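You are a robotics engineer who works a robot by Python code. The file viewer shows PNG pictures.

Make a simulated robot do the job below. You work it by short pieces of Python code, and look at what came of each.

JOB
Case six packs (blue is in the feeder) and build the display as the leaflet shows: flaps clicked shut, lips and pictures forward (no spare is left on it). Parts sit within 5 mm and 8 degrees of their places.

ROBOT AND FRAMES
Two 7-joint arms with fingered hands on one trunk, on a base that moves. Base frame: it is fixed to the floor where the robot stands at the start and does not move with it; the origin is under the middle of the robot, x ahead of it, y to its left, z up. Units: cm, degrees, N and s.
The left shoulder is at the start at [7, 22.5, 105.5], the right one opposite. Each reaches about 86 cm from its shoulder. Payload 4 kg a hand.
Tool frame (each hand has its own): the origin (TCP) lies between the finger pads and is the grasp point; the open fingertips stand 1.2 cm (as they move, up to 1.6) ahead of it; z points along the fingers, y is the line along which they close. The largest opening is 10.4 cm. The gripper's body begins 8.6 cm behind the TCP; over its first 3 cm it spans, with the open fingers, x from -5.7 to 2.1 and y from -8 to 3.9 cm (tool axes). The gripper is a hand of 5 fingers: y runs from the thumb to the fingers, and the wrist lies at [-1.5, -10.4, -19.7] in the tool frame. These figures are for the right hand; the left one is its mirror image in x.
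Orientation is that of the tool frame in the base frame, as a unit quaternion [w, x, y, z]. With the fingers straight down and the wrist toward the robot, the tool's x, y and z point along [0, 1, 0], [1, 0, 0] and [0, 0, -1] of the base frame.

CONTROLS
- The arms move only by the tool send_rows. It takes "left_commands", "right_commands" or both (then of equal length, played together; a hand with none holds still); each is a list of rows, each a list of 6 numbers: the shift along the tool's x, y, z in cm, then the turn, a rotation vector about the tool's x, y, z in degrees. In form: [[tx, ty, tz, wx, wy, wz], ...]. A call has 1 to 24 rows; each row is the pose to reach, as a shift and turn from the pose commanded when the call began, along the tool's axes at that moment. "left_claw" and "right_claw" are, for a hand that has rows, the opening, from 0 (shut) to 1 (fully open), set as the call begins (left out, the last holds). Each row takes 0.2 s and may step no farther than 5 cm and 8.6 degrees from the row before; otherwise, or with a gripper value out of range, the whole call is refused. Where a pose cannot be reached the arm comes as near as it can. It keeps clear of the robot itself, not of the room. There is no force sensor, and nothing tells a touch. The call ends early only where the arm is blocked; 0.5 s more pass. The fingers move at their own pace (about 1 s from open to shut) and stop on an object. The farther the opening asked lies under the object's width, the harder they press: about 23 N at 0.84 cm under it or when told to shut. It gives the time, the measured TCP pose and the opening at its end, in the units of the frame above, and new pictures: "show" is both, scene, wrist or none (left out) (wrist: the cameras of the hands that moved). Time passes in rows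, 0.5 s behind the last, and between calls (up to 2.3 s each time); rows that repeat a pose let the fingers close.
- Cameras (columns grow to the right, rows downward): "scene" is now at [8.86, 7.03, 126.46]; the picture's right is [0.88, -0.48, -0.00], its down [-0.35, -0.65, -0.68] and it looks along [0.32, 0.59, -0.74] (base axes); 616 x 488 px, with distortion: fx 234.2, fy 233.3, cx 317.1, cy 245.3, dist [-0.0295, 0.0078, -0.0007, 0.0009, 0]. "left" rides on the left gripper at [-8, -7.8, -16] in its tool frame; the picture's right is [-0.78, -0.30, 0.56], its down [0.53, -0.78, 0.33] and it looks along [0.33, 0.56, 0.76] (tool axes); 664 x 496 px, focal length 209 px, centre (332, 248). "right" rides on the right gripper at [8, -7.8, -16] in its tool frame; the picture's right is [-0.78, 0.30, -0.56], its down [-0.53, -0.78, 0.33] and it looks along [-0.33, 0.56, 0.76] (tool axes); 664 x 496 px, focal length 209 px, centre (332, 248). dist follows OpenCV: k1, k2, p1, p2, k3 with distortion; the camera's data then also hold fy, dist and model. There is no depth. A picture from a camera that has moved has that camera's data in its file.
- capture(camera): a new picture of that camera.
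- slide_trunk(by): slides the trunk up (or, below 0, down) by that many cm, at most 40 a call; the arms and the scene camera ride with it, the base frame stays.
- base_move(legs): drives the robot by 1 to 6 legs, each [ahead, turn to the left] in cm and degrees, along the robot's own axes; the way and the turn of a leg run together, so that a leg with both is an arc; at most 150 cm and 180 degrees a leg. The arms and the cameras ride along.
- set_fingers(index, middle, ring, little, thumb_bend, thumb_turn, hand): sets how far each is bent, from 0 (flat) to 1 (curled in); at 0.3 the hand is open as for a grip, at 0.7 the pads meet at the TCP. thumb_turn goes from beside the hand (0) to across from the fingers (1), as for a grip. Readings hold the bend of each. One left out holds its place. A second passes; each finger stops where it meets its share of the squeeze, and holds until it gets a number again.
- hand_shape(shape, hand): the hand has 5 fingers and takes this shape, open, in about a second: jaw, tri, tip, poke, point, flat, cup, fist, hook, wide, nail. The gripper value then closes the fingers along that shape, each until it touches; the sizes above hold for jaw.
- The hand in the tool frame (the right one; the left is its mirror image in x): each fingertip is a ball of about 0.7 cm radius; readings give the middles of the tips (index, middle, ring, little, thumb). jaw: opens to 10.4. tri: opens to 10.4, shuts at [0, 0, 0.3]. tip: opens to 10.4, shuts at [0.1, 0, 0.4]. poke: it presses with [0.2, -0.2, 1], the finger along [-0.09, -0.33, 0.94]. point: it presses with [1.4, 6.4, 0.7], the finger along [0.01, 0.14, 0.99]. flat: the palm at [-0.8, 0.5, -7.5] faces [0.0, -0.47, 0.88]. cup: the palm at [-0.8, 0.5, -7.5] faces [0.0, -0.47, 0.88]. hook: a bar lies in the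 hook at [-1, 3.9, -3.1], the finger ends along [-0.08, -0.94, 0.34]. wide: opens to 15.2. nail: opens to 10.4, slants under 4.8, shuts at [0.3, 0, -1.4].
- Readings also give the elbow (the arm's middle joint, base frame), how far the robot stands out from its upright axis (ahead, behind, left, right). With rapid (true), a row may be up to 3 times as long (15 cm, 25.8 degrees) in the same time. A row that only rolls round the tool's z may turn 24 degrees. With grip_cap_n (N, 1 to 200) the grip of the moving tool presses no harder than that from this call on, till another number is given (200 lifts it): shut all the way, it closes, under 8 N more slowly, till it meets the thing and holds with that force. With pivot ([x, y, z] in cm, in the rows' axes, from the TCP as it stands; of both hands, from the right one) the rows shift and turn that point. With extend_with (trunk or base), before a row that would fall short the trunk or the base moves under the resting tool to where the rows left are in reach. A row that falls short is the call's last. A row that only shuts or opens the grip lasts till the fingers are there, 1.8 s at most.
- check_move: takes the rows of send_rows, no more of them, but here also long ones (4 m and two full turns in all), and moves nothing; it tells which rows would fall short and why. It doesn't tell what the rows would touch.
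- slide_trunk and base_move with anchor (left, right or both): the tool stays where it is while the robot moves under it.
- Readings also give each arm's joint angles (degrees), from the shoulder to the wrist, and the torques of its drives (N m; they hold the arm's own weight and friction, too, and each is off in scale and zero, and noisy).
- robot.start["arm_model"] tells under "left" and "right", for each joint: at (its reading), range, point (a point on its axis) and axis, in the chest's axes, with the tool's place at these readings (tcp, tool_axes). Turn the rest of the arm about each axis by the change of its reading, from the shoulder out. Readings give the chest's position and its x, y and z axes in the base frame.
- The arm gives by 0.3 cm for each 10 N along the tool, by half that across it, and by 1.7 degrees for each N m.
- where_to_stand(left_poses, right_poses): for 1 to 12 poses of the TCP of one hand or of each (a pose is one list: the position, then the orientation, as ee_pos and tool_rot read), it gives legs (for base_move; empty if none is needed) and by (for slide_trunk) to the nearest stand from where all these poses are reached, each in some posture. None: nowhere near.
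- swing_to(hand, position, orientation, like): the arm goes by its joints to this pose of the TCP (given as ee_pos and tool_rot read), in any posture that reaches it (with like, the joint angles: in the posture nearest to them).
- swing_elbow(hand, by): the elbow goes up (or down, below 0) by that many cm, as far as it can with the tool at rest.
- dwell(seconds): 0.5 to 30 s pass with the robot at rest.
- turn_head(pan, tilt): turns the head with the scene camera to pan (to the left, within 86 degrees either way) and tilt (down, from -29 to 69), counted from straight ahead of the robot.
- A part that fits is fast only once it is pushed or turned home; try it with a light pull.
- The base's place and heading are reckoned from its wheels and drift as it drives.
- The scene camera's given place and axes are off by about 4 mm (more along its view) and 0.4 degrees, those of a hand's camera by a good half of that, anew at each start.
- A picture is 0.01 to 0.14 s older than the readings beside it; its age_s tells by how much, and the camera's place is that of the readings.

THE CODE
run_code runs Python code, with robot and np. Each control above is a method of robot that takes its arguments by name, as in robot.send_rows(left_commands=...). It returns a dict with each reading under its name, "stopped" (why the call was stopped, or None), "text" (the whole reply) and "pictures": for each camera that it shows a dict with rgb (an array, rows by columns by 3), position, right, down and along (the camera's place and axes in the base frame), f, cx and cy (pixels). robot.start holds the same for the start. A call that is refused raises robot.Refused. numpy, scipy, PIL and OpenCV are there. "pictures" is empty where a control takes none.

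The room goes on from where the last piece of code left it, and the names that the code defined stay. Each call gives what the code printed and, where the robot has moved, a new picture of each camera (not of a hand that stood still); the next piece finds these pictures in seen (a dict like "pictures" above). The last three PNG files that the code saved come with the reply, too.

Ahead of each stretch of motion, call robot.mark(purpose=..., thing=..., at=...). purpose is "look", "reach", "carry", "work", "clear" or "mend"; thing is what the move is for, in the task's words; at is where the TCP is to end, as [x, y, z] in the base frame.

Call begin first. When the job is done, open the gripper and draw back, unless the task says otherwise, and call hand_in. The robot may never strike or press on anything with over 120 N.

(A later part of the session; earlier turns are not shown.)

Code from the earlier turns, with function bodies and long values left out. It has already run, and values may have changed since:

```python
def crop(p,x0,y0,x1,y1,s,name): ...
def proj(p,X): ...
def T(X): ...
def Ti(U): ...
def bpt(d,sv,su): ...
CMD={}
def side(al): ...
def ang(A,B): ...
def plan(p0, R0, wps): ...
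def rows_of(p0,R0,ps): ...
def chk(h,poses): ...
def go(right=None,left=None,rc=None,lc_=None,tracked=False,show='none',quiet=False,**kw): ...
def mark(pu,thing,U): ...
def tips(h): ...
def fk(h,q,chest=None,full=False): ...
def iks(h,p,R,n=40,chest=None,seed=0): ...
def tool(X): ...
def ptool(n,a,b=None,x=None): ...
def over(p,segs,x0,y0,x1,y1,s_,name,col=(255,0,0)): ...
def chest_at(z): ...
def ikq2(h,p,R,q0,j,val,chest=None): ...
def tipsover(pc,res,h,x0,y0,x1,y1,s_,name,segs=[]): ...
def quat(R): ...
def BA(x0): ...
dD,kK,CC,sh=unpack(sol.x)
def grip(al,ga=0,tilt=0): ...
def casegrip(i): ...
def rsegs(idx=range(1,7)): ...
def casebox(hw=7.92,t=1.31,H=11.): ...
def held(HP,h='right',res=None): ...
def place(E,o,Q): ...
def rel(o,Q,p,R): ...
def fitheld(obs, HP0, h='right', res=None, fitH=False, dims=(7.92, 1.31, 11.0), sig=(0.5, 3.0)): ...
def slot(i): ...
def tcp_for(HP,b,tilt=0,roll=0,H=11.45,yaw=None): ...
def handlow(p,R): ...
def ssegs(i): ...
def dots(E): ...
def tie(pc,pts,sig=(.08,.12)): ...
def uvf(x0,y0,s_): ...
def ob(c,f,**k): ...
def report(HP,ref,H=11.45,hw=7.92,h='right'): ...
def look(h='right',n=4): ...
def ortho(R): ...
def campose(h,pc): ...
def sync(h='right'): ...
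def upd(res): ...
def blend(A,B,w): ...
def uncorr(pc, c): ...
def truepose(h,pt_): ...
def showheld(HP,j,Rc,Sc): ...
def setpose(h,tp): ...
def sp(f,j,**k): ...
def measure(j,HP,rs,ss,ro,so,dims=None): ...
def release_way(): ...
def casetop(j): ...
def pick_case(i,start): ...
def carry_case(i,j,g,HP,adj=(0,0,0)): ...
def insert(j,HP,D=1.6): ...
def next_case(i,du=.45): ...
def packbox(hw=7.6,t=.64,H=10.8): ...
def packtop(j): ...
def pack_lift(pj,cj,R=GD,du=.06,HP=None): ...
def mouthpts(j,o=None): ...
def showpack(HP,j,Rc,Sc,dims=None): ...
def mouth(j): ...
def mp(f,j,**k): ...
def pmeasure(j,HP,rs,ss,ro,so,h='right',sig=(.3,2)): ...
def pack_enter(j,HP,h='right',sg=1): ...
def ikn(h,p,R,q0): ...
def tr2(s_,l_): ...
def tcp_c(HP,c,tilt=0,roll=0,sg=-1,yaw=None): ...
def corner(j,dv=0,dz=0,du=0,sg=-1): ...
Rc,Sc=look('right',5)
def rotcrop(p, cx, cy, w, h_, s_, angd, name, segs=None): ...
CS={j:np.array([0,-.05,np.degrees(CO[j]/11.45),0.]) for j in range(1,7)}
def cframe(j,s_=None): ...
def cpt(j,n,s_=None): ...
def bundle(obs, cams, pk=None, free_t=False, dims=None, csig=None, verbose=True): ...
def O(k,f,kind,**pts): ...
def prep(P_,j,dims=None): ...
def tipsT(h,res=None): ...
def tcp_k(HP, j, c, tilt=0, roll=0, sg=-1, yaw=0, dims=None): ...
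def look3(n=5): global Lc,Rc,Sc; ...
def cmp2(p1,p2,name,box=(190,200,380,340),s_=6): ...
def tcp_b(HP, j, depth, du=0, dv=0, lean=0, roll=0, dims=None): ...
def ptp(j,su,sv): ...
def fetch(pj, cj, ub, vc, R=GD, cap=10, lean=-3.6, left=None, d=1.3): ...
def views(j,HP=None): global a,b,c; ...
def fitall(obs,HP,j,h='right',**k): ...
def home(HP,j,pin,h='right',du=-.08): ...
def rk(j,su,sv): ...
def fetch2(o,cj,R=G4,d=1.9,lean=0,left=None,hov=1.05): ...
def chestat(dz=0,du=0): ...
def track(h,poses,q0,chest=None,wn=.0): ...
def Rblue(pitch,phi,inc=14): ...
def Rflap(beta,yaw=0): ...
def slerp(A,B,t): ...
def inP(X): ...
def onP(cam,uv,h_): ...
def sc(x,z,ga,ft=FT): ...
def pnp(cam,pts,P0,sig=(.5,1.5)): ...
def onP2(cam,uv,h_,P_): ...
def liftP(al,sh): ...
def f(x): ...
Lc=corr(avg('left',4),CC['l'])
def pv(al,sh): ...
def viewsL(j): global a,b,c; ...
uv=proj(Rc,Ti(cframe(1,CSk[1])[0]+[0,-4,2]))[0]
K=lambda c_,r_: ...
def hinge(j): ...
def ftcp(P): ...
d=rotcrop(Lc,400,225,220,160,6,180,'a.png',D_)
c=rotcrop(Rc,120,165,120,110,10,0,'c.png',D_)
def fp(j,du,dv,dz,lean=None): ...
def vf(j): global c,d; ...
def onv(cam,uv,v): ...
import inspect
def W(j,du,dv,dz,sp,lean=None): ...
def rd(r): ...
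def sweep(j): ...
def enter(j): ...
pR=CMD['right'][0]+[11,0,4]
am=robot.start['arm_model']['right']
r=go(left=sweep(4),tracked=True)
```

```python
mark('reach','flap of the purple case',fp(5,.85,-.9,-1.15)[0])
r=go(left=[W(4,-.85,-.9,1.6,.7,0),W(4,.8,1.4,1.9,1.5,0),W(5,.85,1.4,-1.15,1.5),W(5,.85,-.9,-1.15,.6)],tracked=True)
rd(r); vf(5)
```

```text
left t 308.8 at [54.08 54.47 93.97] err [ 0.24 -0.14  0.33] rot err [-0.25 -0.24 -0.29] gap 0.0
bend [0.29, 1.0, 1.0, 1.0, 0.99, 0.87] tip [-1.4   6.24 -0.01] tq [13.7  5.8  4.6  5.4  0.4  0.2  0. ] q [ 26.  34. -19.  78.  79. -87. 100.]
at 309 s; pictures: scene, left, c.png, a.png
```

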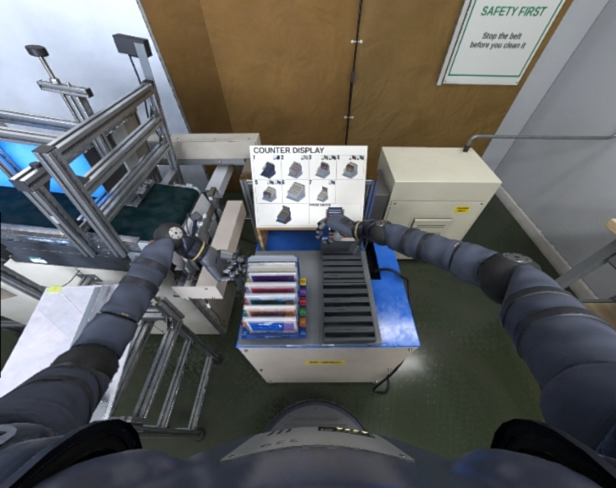

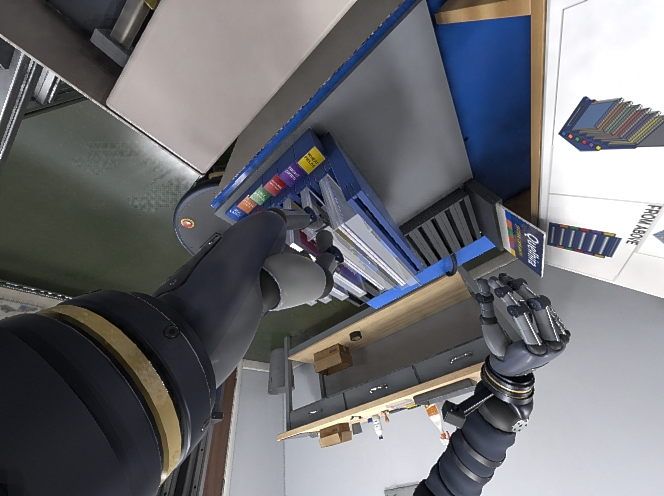

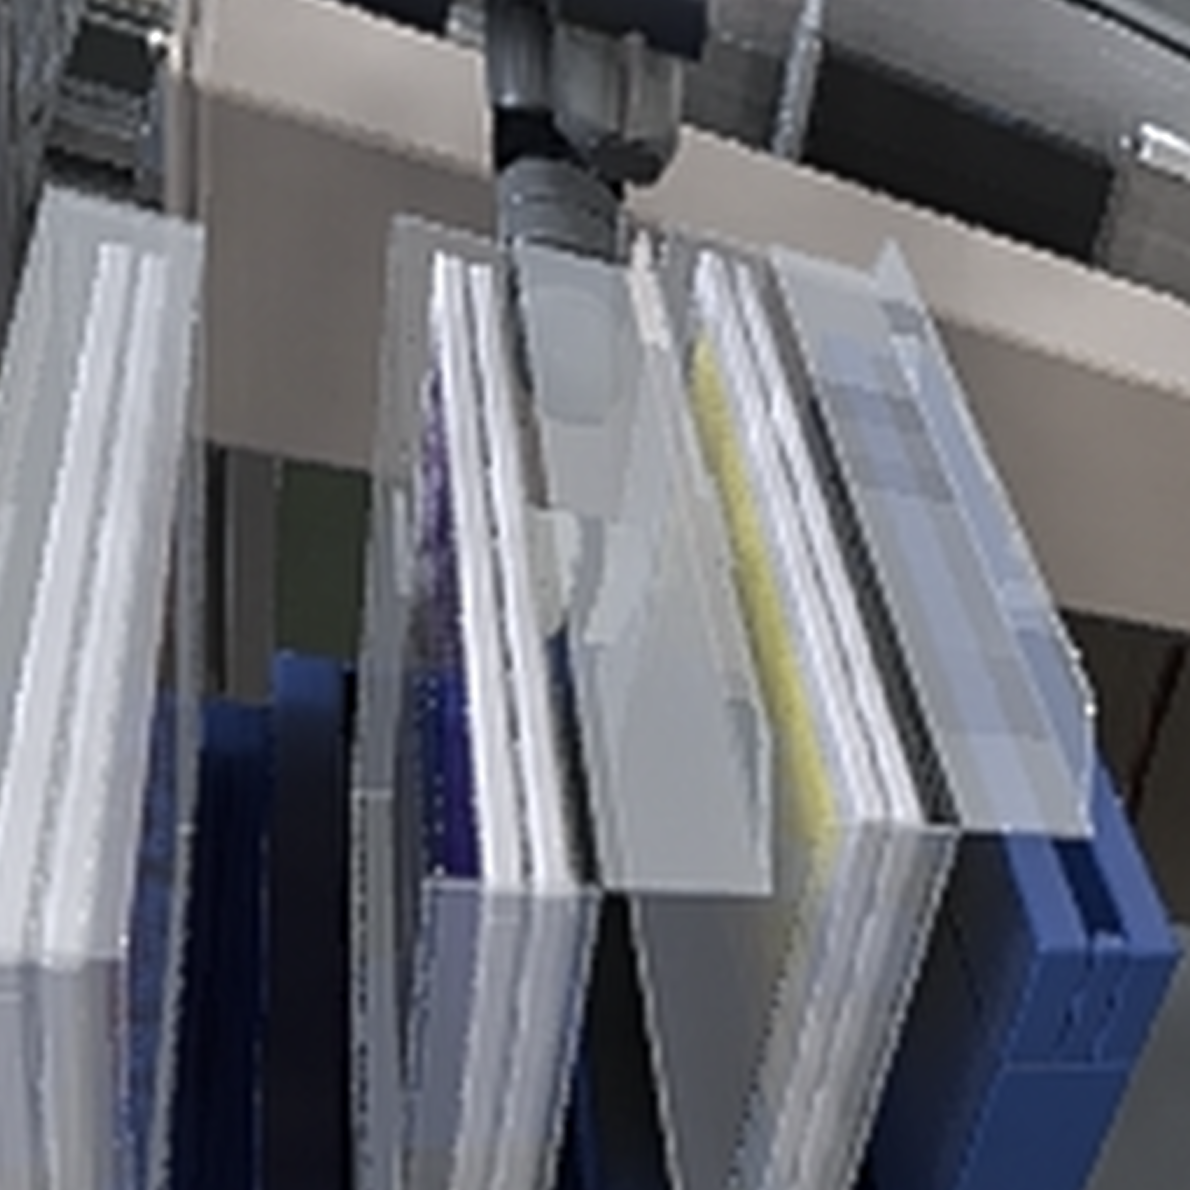

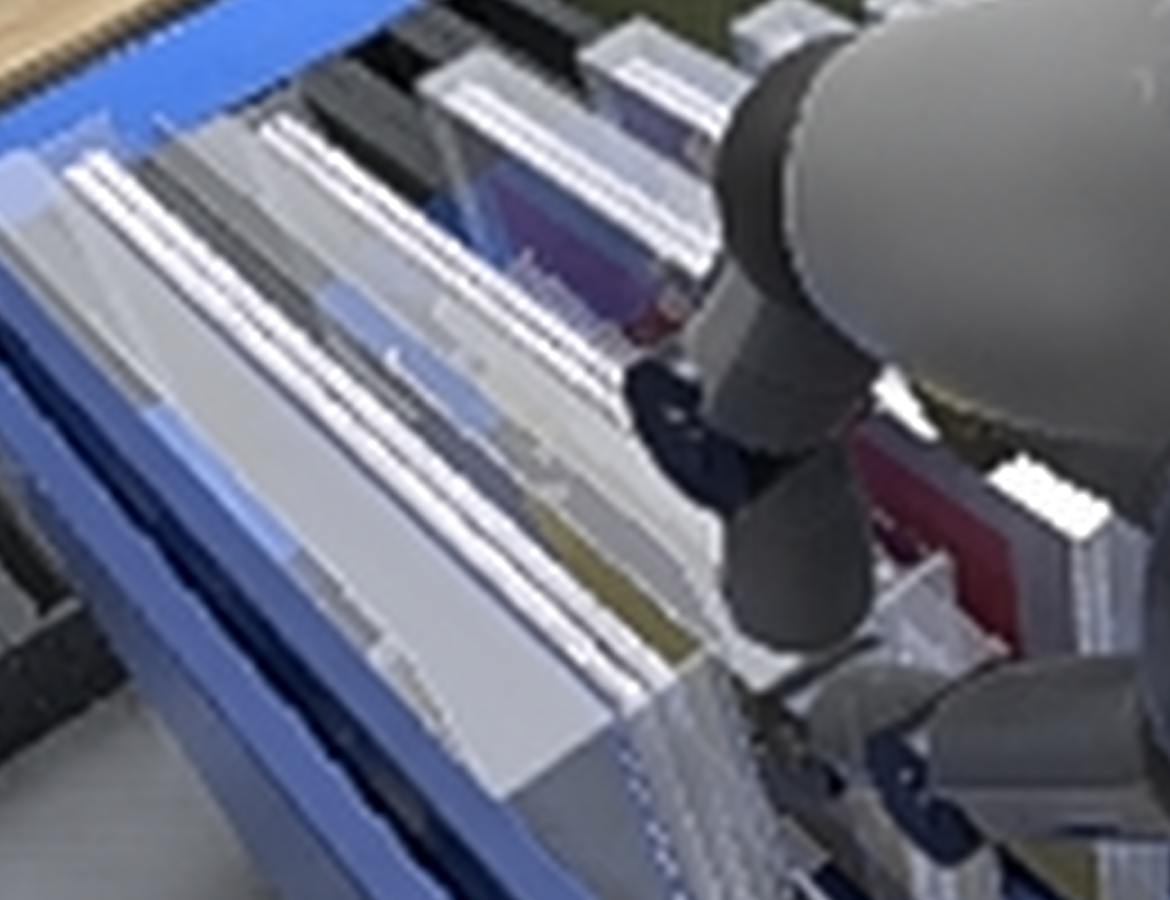

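```python
mark('work','flap of the purple case',fp(5,-.9,-1,.35,0)[0])
w=sweep(5); w[0]=W(5,.85,-.9,.4,.6); w[1]=W(5,.45,-.9,1.1,.5)
r=go(left=w,tracked=True)
rd(r); vf(5)
```

```text
left t 313.1 at [52.2  54.36 95.69] err [ 0.28 -0.15  0.54] rot err [-0.01 -0.64 -0.17] gap 9.6
bend [0.32, 1.0, 1.0, 1.0, 0.99, 0.87] tip [-1.39  5.81  0.21] tq [ 9.2  5.2  2.4  2.6 -0.4 -0.1  0.1] q [ 23.  36. -18.  85.  80. -88. 104.]
at 313 s; pictures: scene, left, c.png, a.png
```

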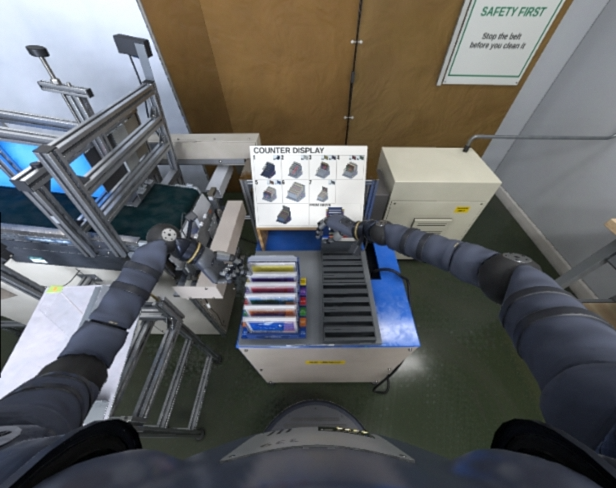

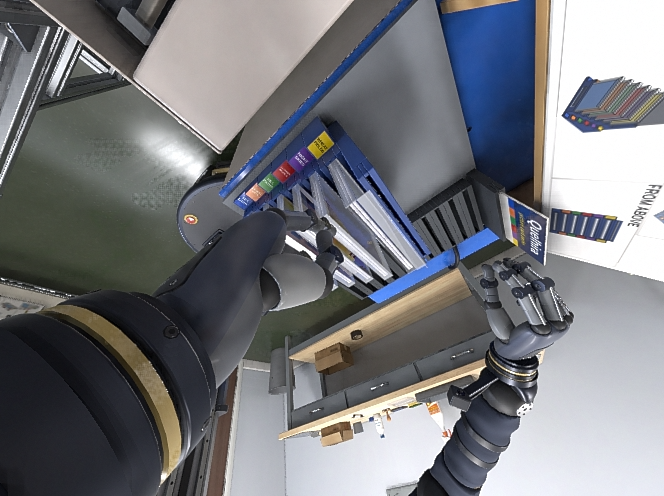

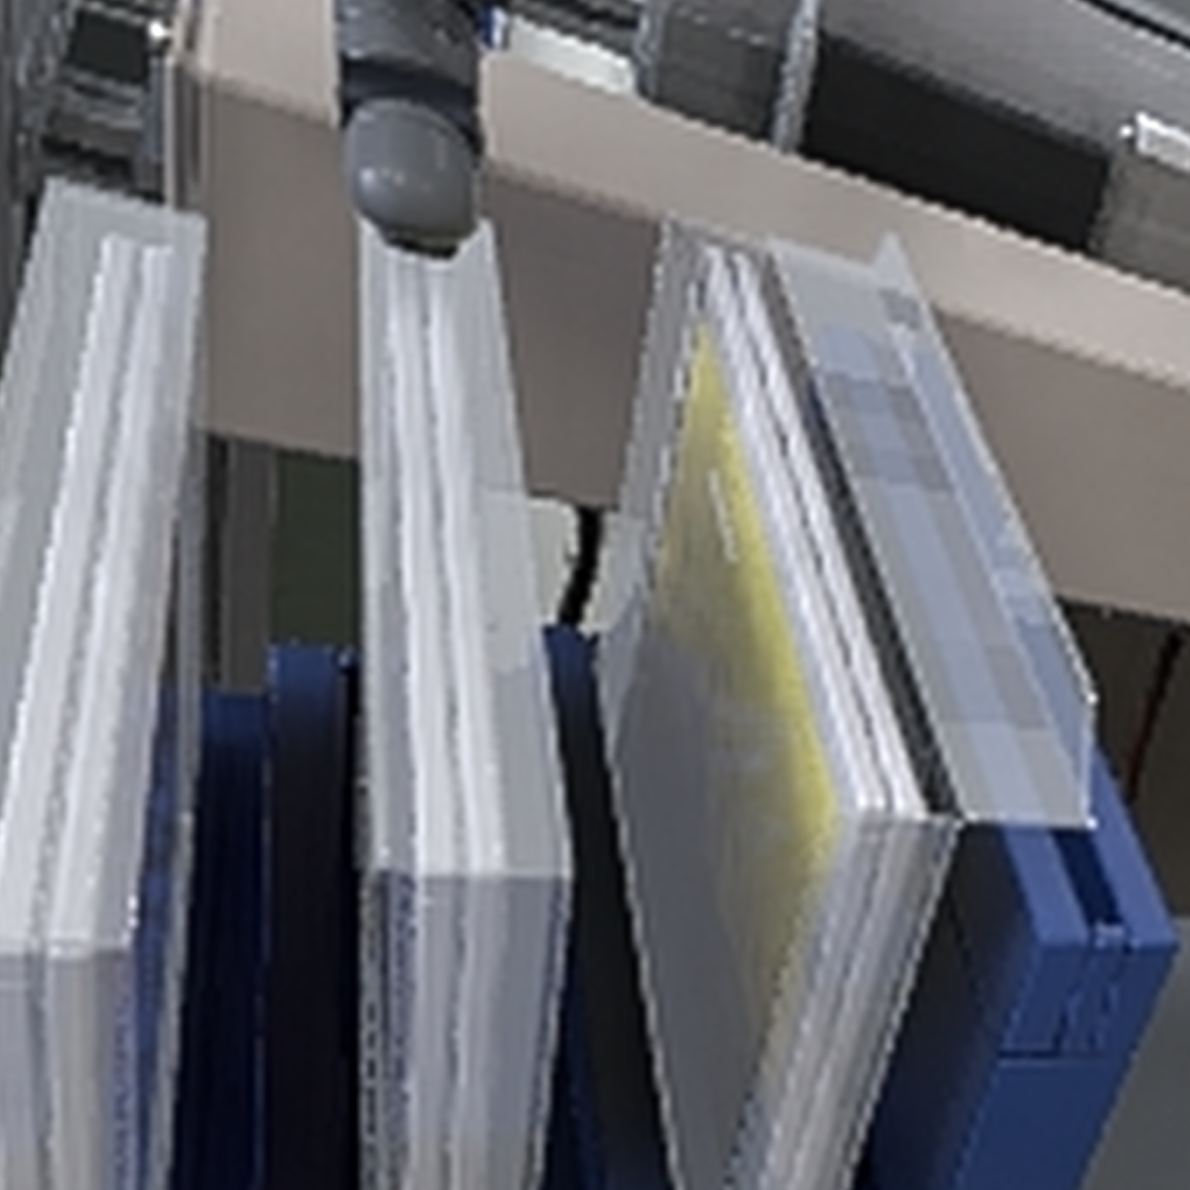

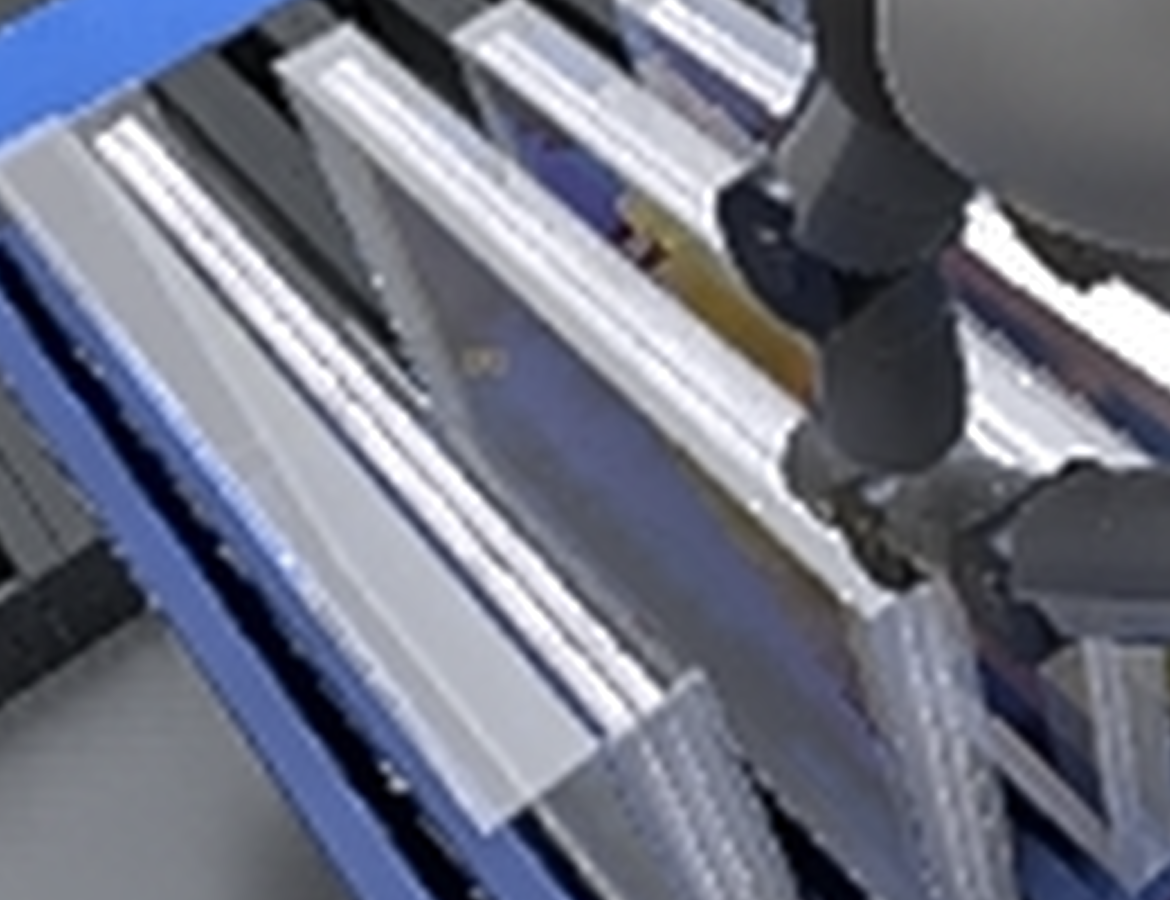

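```python
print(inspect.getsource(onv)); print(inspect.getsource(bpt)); print(dD)
for n_,px,v_ in [('6RH',(962,822),41.28),('6RF',(815,815),41.28),('6RP',(1095,828),41.28),('6LH',(768,238),57.1),('6LF',(665,224),57.1),('panRF',(1040,946),40.65),('panRB',(1178,947),40.65),('5RH',(572,877),41.28),('5RF',(380,868),41.28)]:
    print(n_,onv(Rc,*c(*px),v_))
print([ (n_,cpt(6,n_)) for n_ in ('RH','RF','LH')])
print([bpt(dD,a,b) for a in (-1,1) for b in (-1,1)])
uv=proj(Lc,Ti(np.array([60,49,88.7])))[0]; d2=rotcrop(Lc,uv[0],uv[1],150,170,7,180,'a.png')
uv=proj(Rc,Ti(np.array([60,45,88.7])))[0]; c2=rotcrop(Rc,uv[0],uv[1],110,130,9,0,'c.png')
```

```text
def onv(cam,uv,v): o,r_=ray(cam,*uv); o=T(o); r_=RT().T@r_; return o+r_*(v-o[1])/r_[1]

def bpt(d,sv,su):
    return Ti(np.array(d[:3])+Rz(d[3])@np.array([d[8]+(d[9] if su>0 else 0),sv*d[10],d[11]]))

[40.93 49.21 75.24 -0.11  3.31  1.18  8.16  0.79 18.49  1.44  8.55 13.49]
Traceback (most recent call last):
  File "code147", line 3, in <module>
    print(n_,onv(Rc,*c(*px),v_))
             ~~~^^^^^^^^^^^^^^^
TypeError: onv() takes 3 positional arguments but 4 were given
at 313 s; pictures: none, as the robot has not moved
```

```python
for n_,px,v_ in [('6RH',(962,822),41.28),('6RF',(815,815),41.28),('6RP',(1095,828),41.28),('6LH',(768,238),57.1),('6LF',(665,224),57.1),('panRF',(1040,946),40.65),('panRB',(1178,947),40.65),('5RH',(572,877),41.28),('5RF',(380,868),41.28)]:
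    print(n_,onv(Rc,c(*px),v_))
print([ (n_,cpt(6,n_)) for n_ in ('RH','RF','LH')])
print([T(bpt(dD,a,b)) for a in (-1,1) for b in (-1,1)])
uv=proj(Lc,Ti(np.array([60,49,88.7])))[0]; d2=rotcrop(Lc,uv[0],uv[1],150,170,7,180,'a.png')
uv=proj(Rc,Ti(np.array([60,45,88.7])))[0]; c2=rotcrop(Rc,uv[0],uv[1],110,130,9,0,'c.png')
```

```text
6RH [58.16 41.28 90.2 ]
6RF [56.71 41.28 90.12]
6RP [59.63 41.28 90.28]
6LH [58.09 57.1  90.33]
6LF [56.75 57.1  90.02]
panRF [59.21 40.65 88.76]
panRB [60.9  40.65 88.82]
5RH [54.75 41.28 89.  ]
5RF [53.32 41.28 88.99]
[('RH', array([57.87, 41.2 , 90.07])), ('RF', array([56.56, 41.2 , 90.03])), ('LH', array([57.81, 57.04, 90.07]))]
[array([59.4 , 40.63, 88.73]), array([60.85, 40.62, 88.73]), array([59.43, 57.73, 88.73]), array([60.88, 57.72, 88.73])]
at 313 s; pictures: a.png, c.png
```

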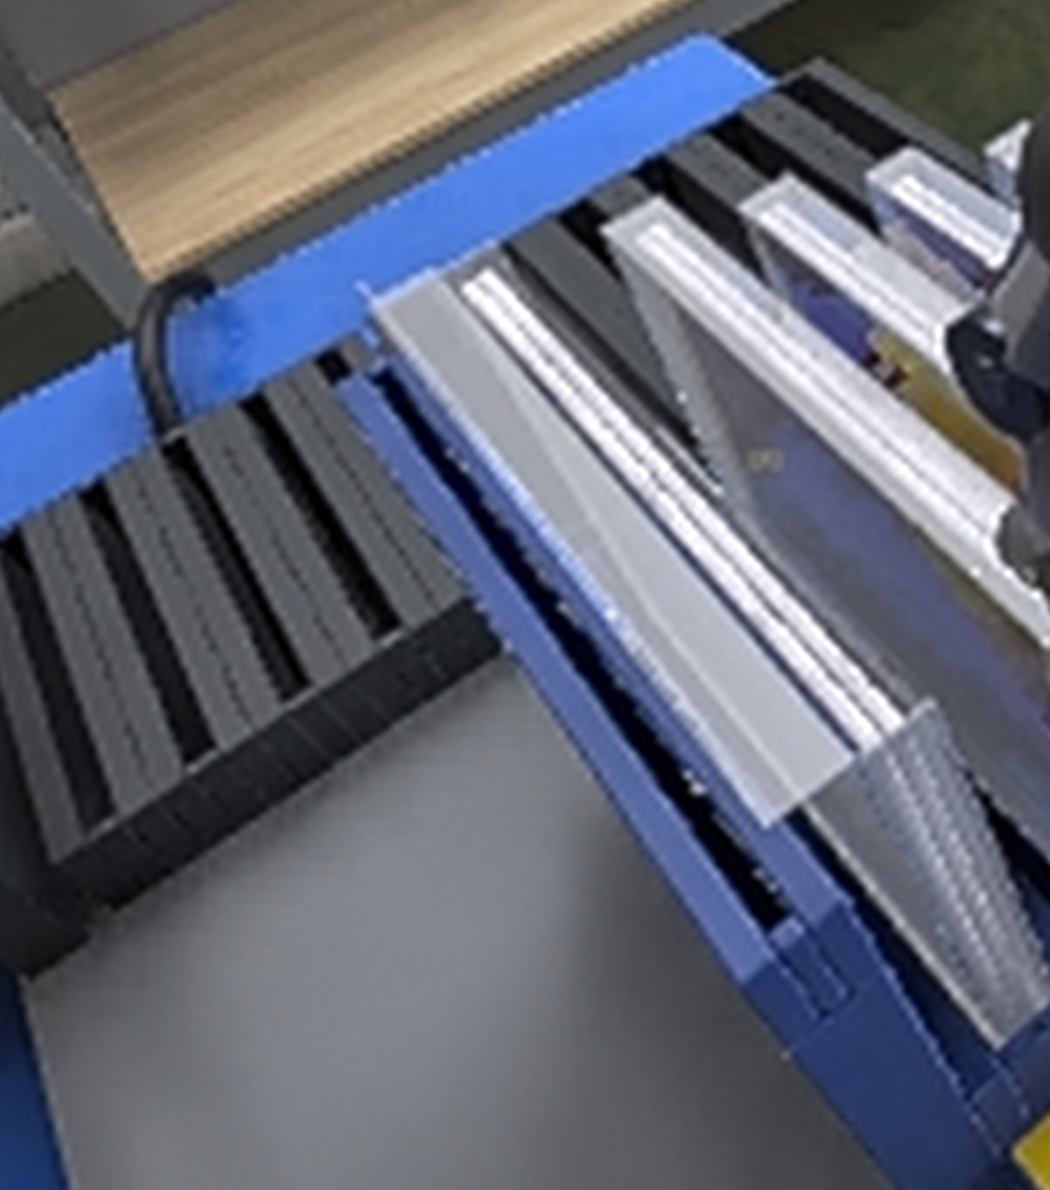

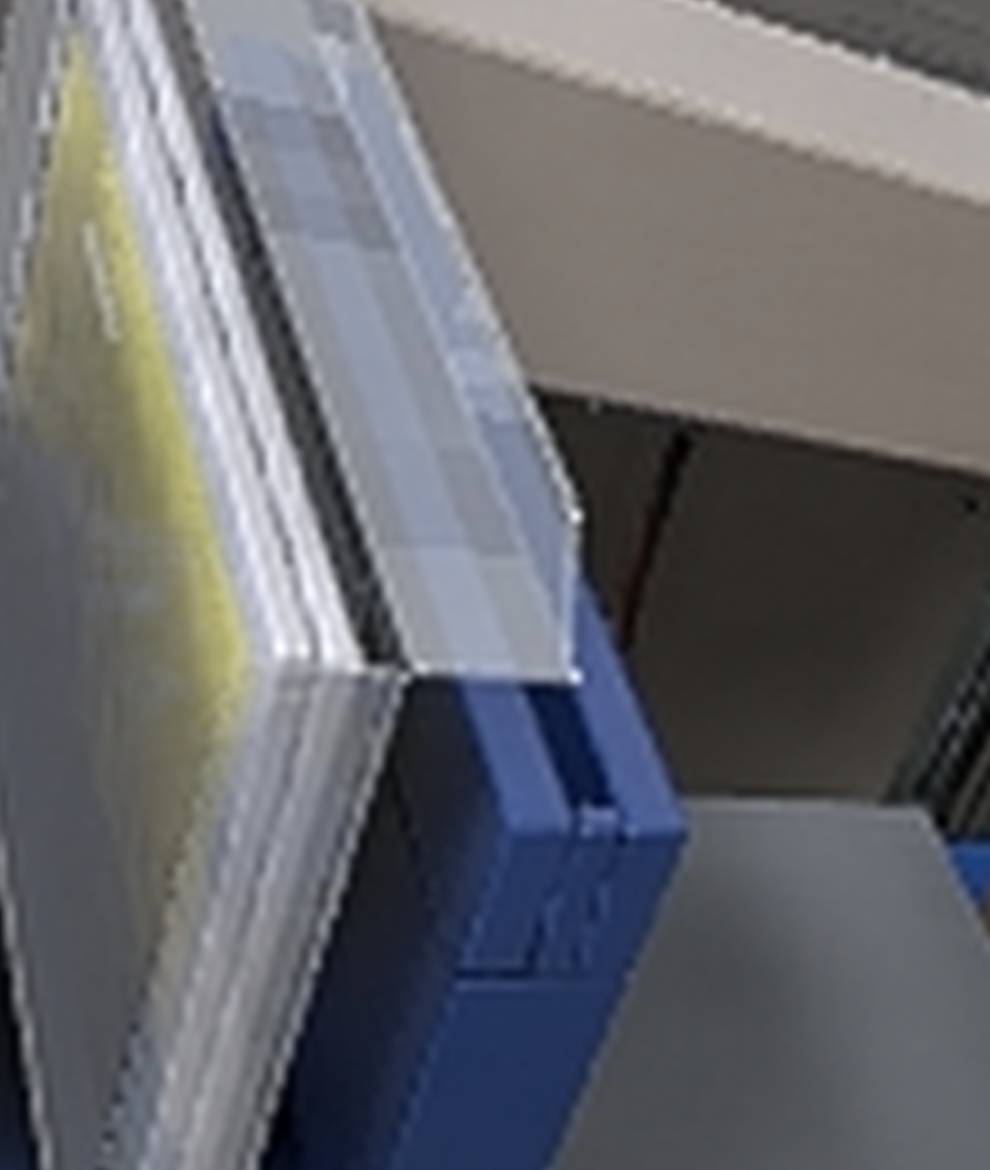

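```python
SAVE1=dict(Rc=Rc,Lc=Lc,Sc=Sc,c2=c2,d2=d2)
CS[6]=np.array([0,0,-.1,.1])
mark('reach','flap of the yellow case',fp(6,.65,-.9,-.65)[0])
r=go(left=[W(5,-.85,-.9,1.6,.7,0),W(5,.8,1.6,1.9,1.5,0),W(6,.65,1.6,-.65,1.3),W(6,.65,-.9,-.65,.5)],tracked=True)
rd(r); vf(6)
```

```text
left t 316.0 at [57.1  54.51 95.73] err [ 0.33 -0.15  0.39] rot err [-0.09 -0.25 -0.45] gap 9.6
bend [0.29, 1.0, 1.0, 1.0, 0.99, 0.87] tip [-1.45  6.36 -0.03] tq [14.7  5.3  4.8  6.1  0.5  0.2 -0. ] q [ 32.  32. -20.  72.  78. -90.  99.]
at 316 s; pictures: scene, left, c.png, a.png
```

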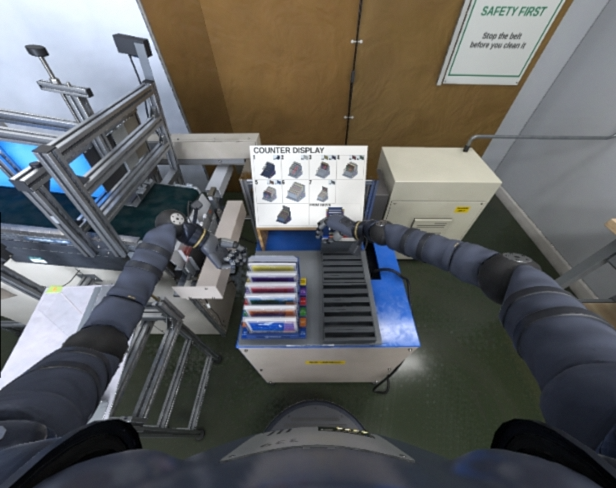

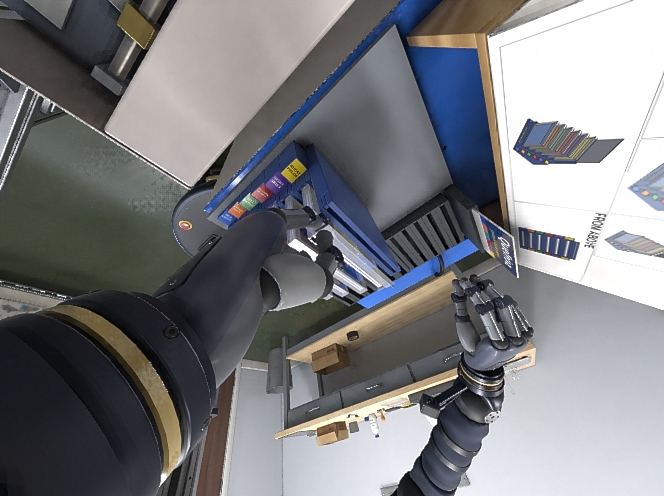

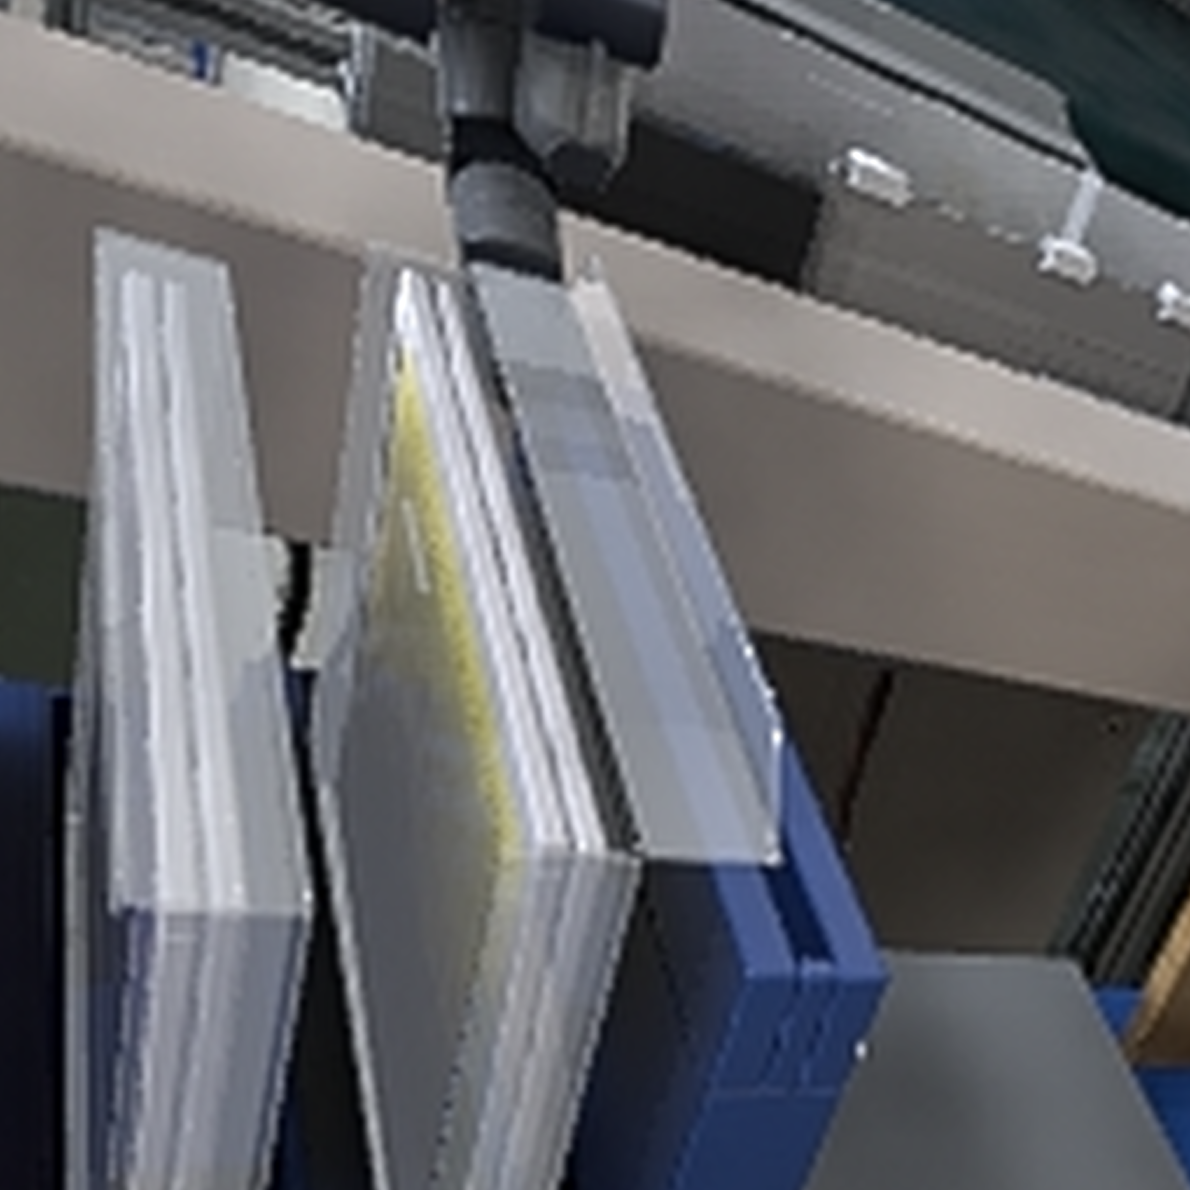

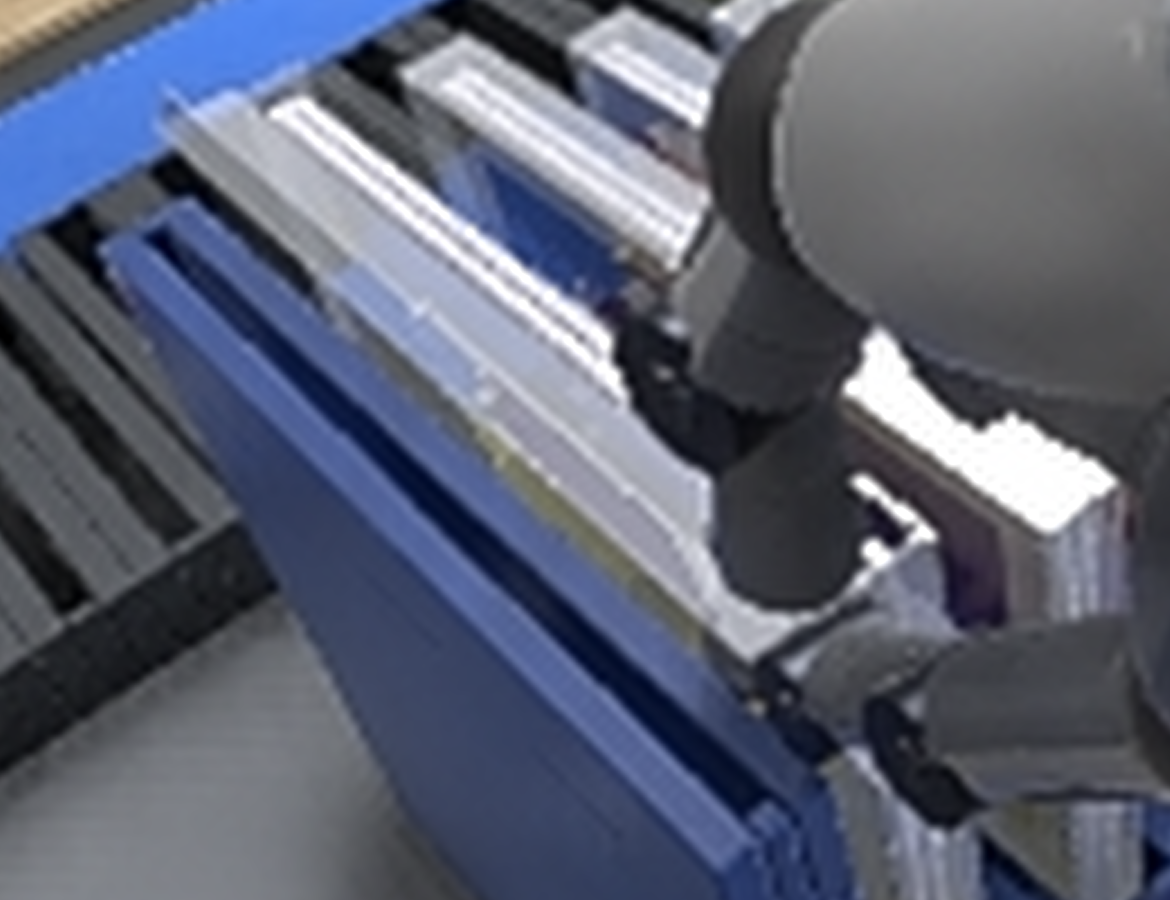

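```python
SAVE2=dict(Rc=Rc,Lc=Lc,Sc=Sc)
mark('work','flap of the yellow case',fp(6,-.9,-1,.35,0)[0])
w=sweep(6); w[0]=W(6,.85,-.9,.4,.55)
r=go(left=w,tracked=True)
rd(r); vf(6)
```

```text
left t 320.1 at [55.61 54.41 97.16] err [ 0.37 -0.16  0.82] rot err [-0.14 -0.5  -0.4 ] gap 9.6
bend [0.32, 1.0, 1.0, 1.0, 0.99, 0.87] tip [-1.31  5.91  0.08] tq [10.7  5.2  2.9  3.3 -0.3  0.   0.1] q [ 30.  33. -19.  78.  79. -90. 102.]
at 320 s; pictures: scene, left, c.png, a.png
```

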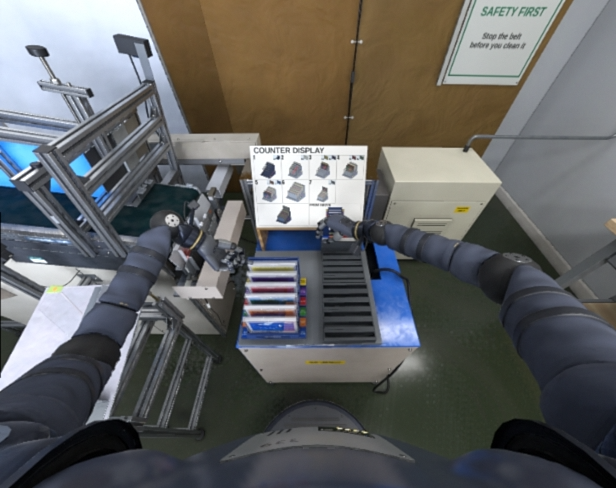

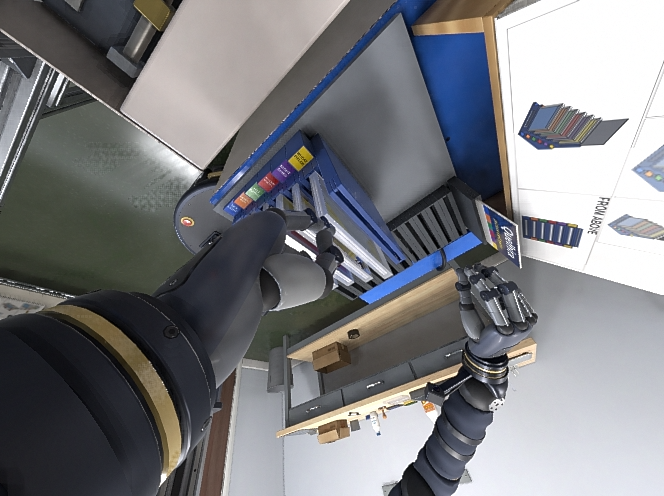

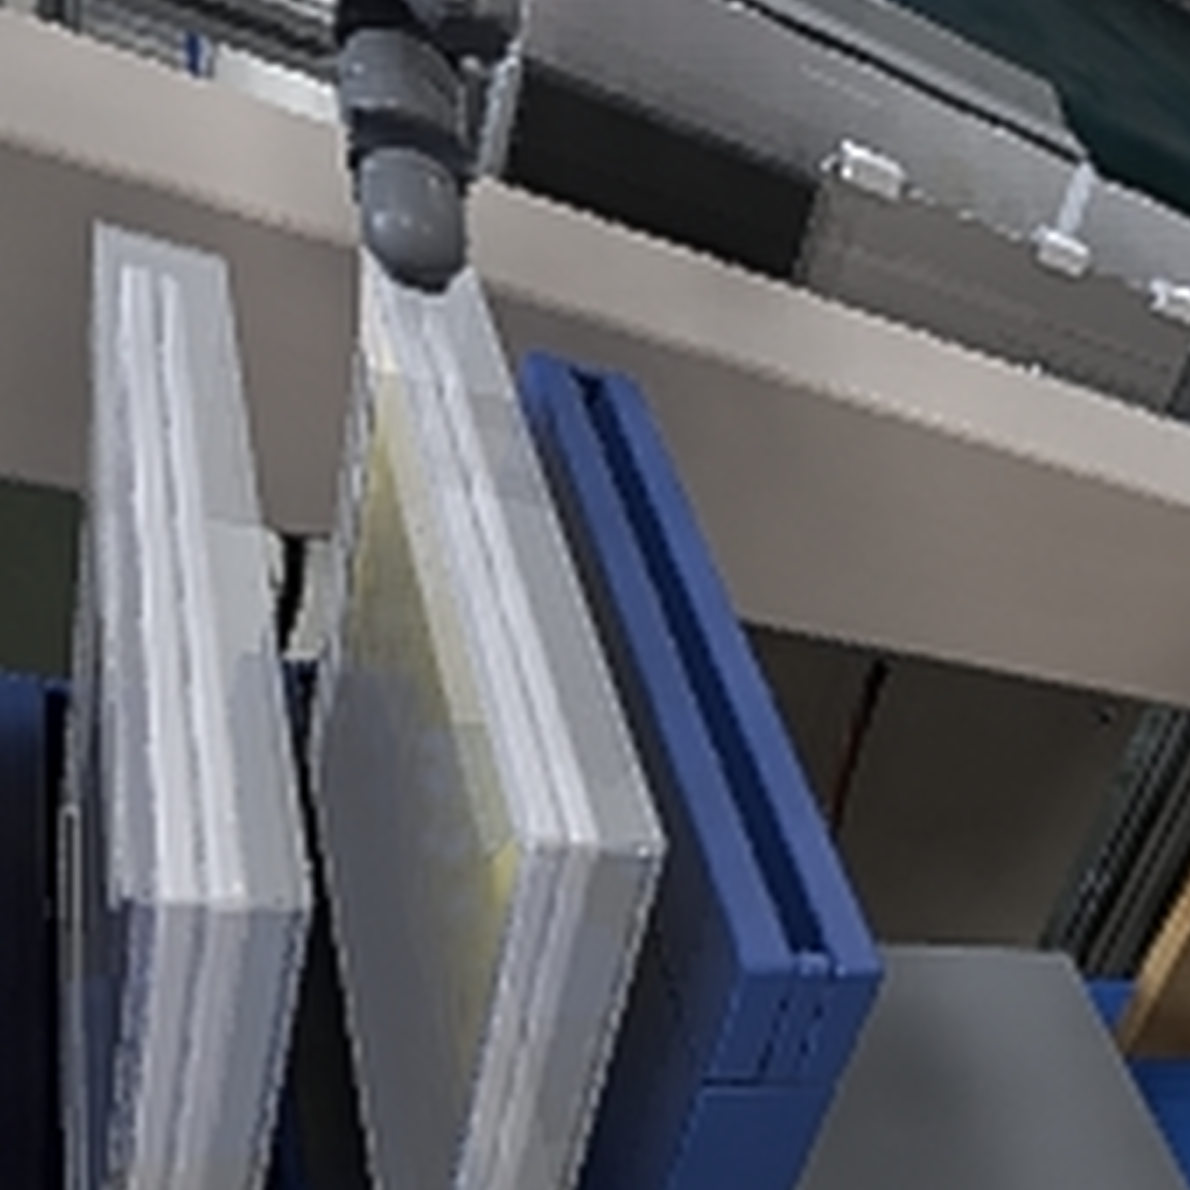

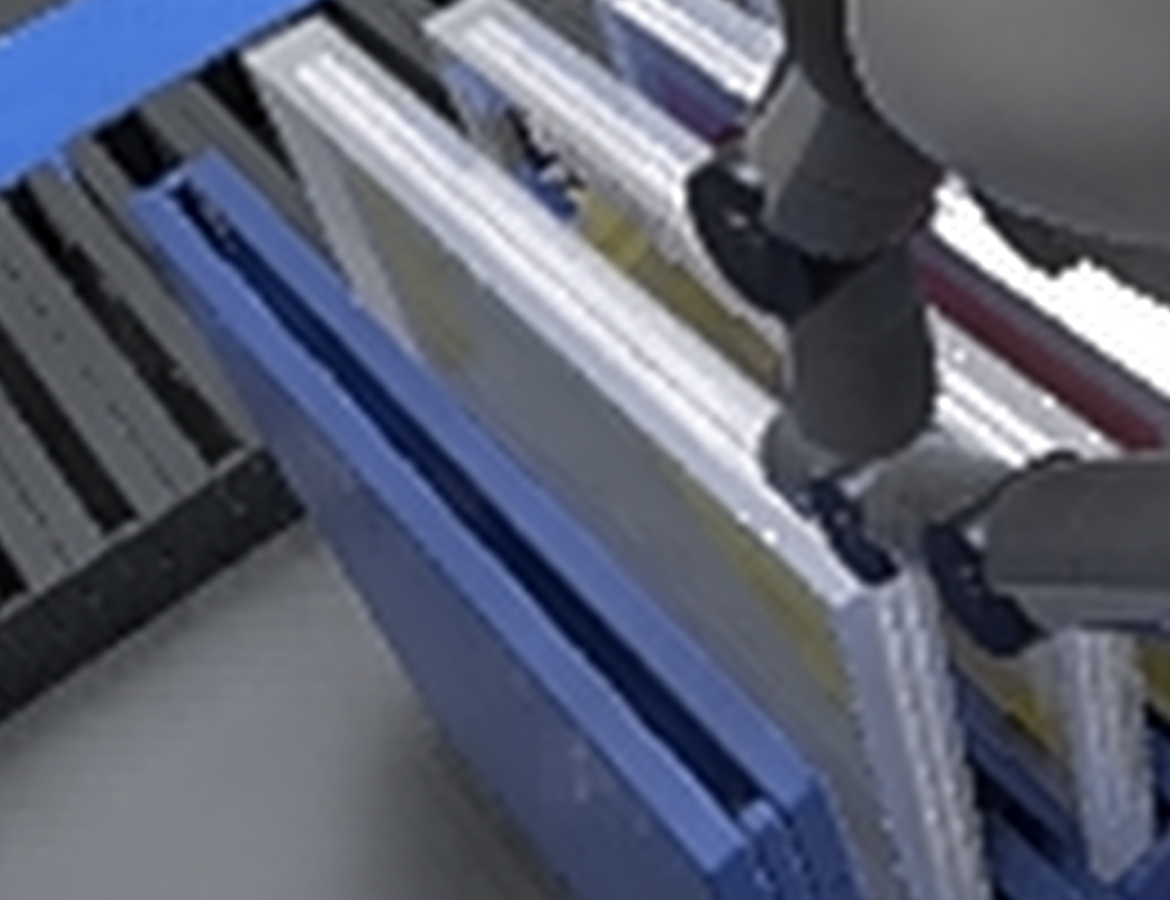

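```python
SAVE3=dict(Rc=Rc,Lc=Lc,Sc=Sc,c=c,d=d)
look3(8)
hl=rotcrop(Lc,500,232,100,100,11,90,'a.png')
hr=rotcrop(Rc,385,400,200,200,6,0,'c.png')
crop(Lc,490,60,664,280,5.5,'b.png')
```

```text
at 320 s; pictures: a.png, c.png, b.png
```

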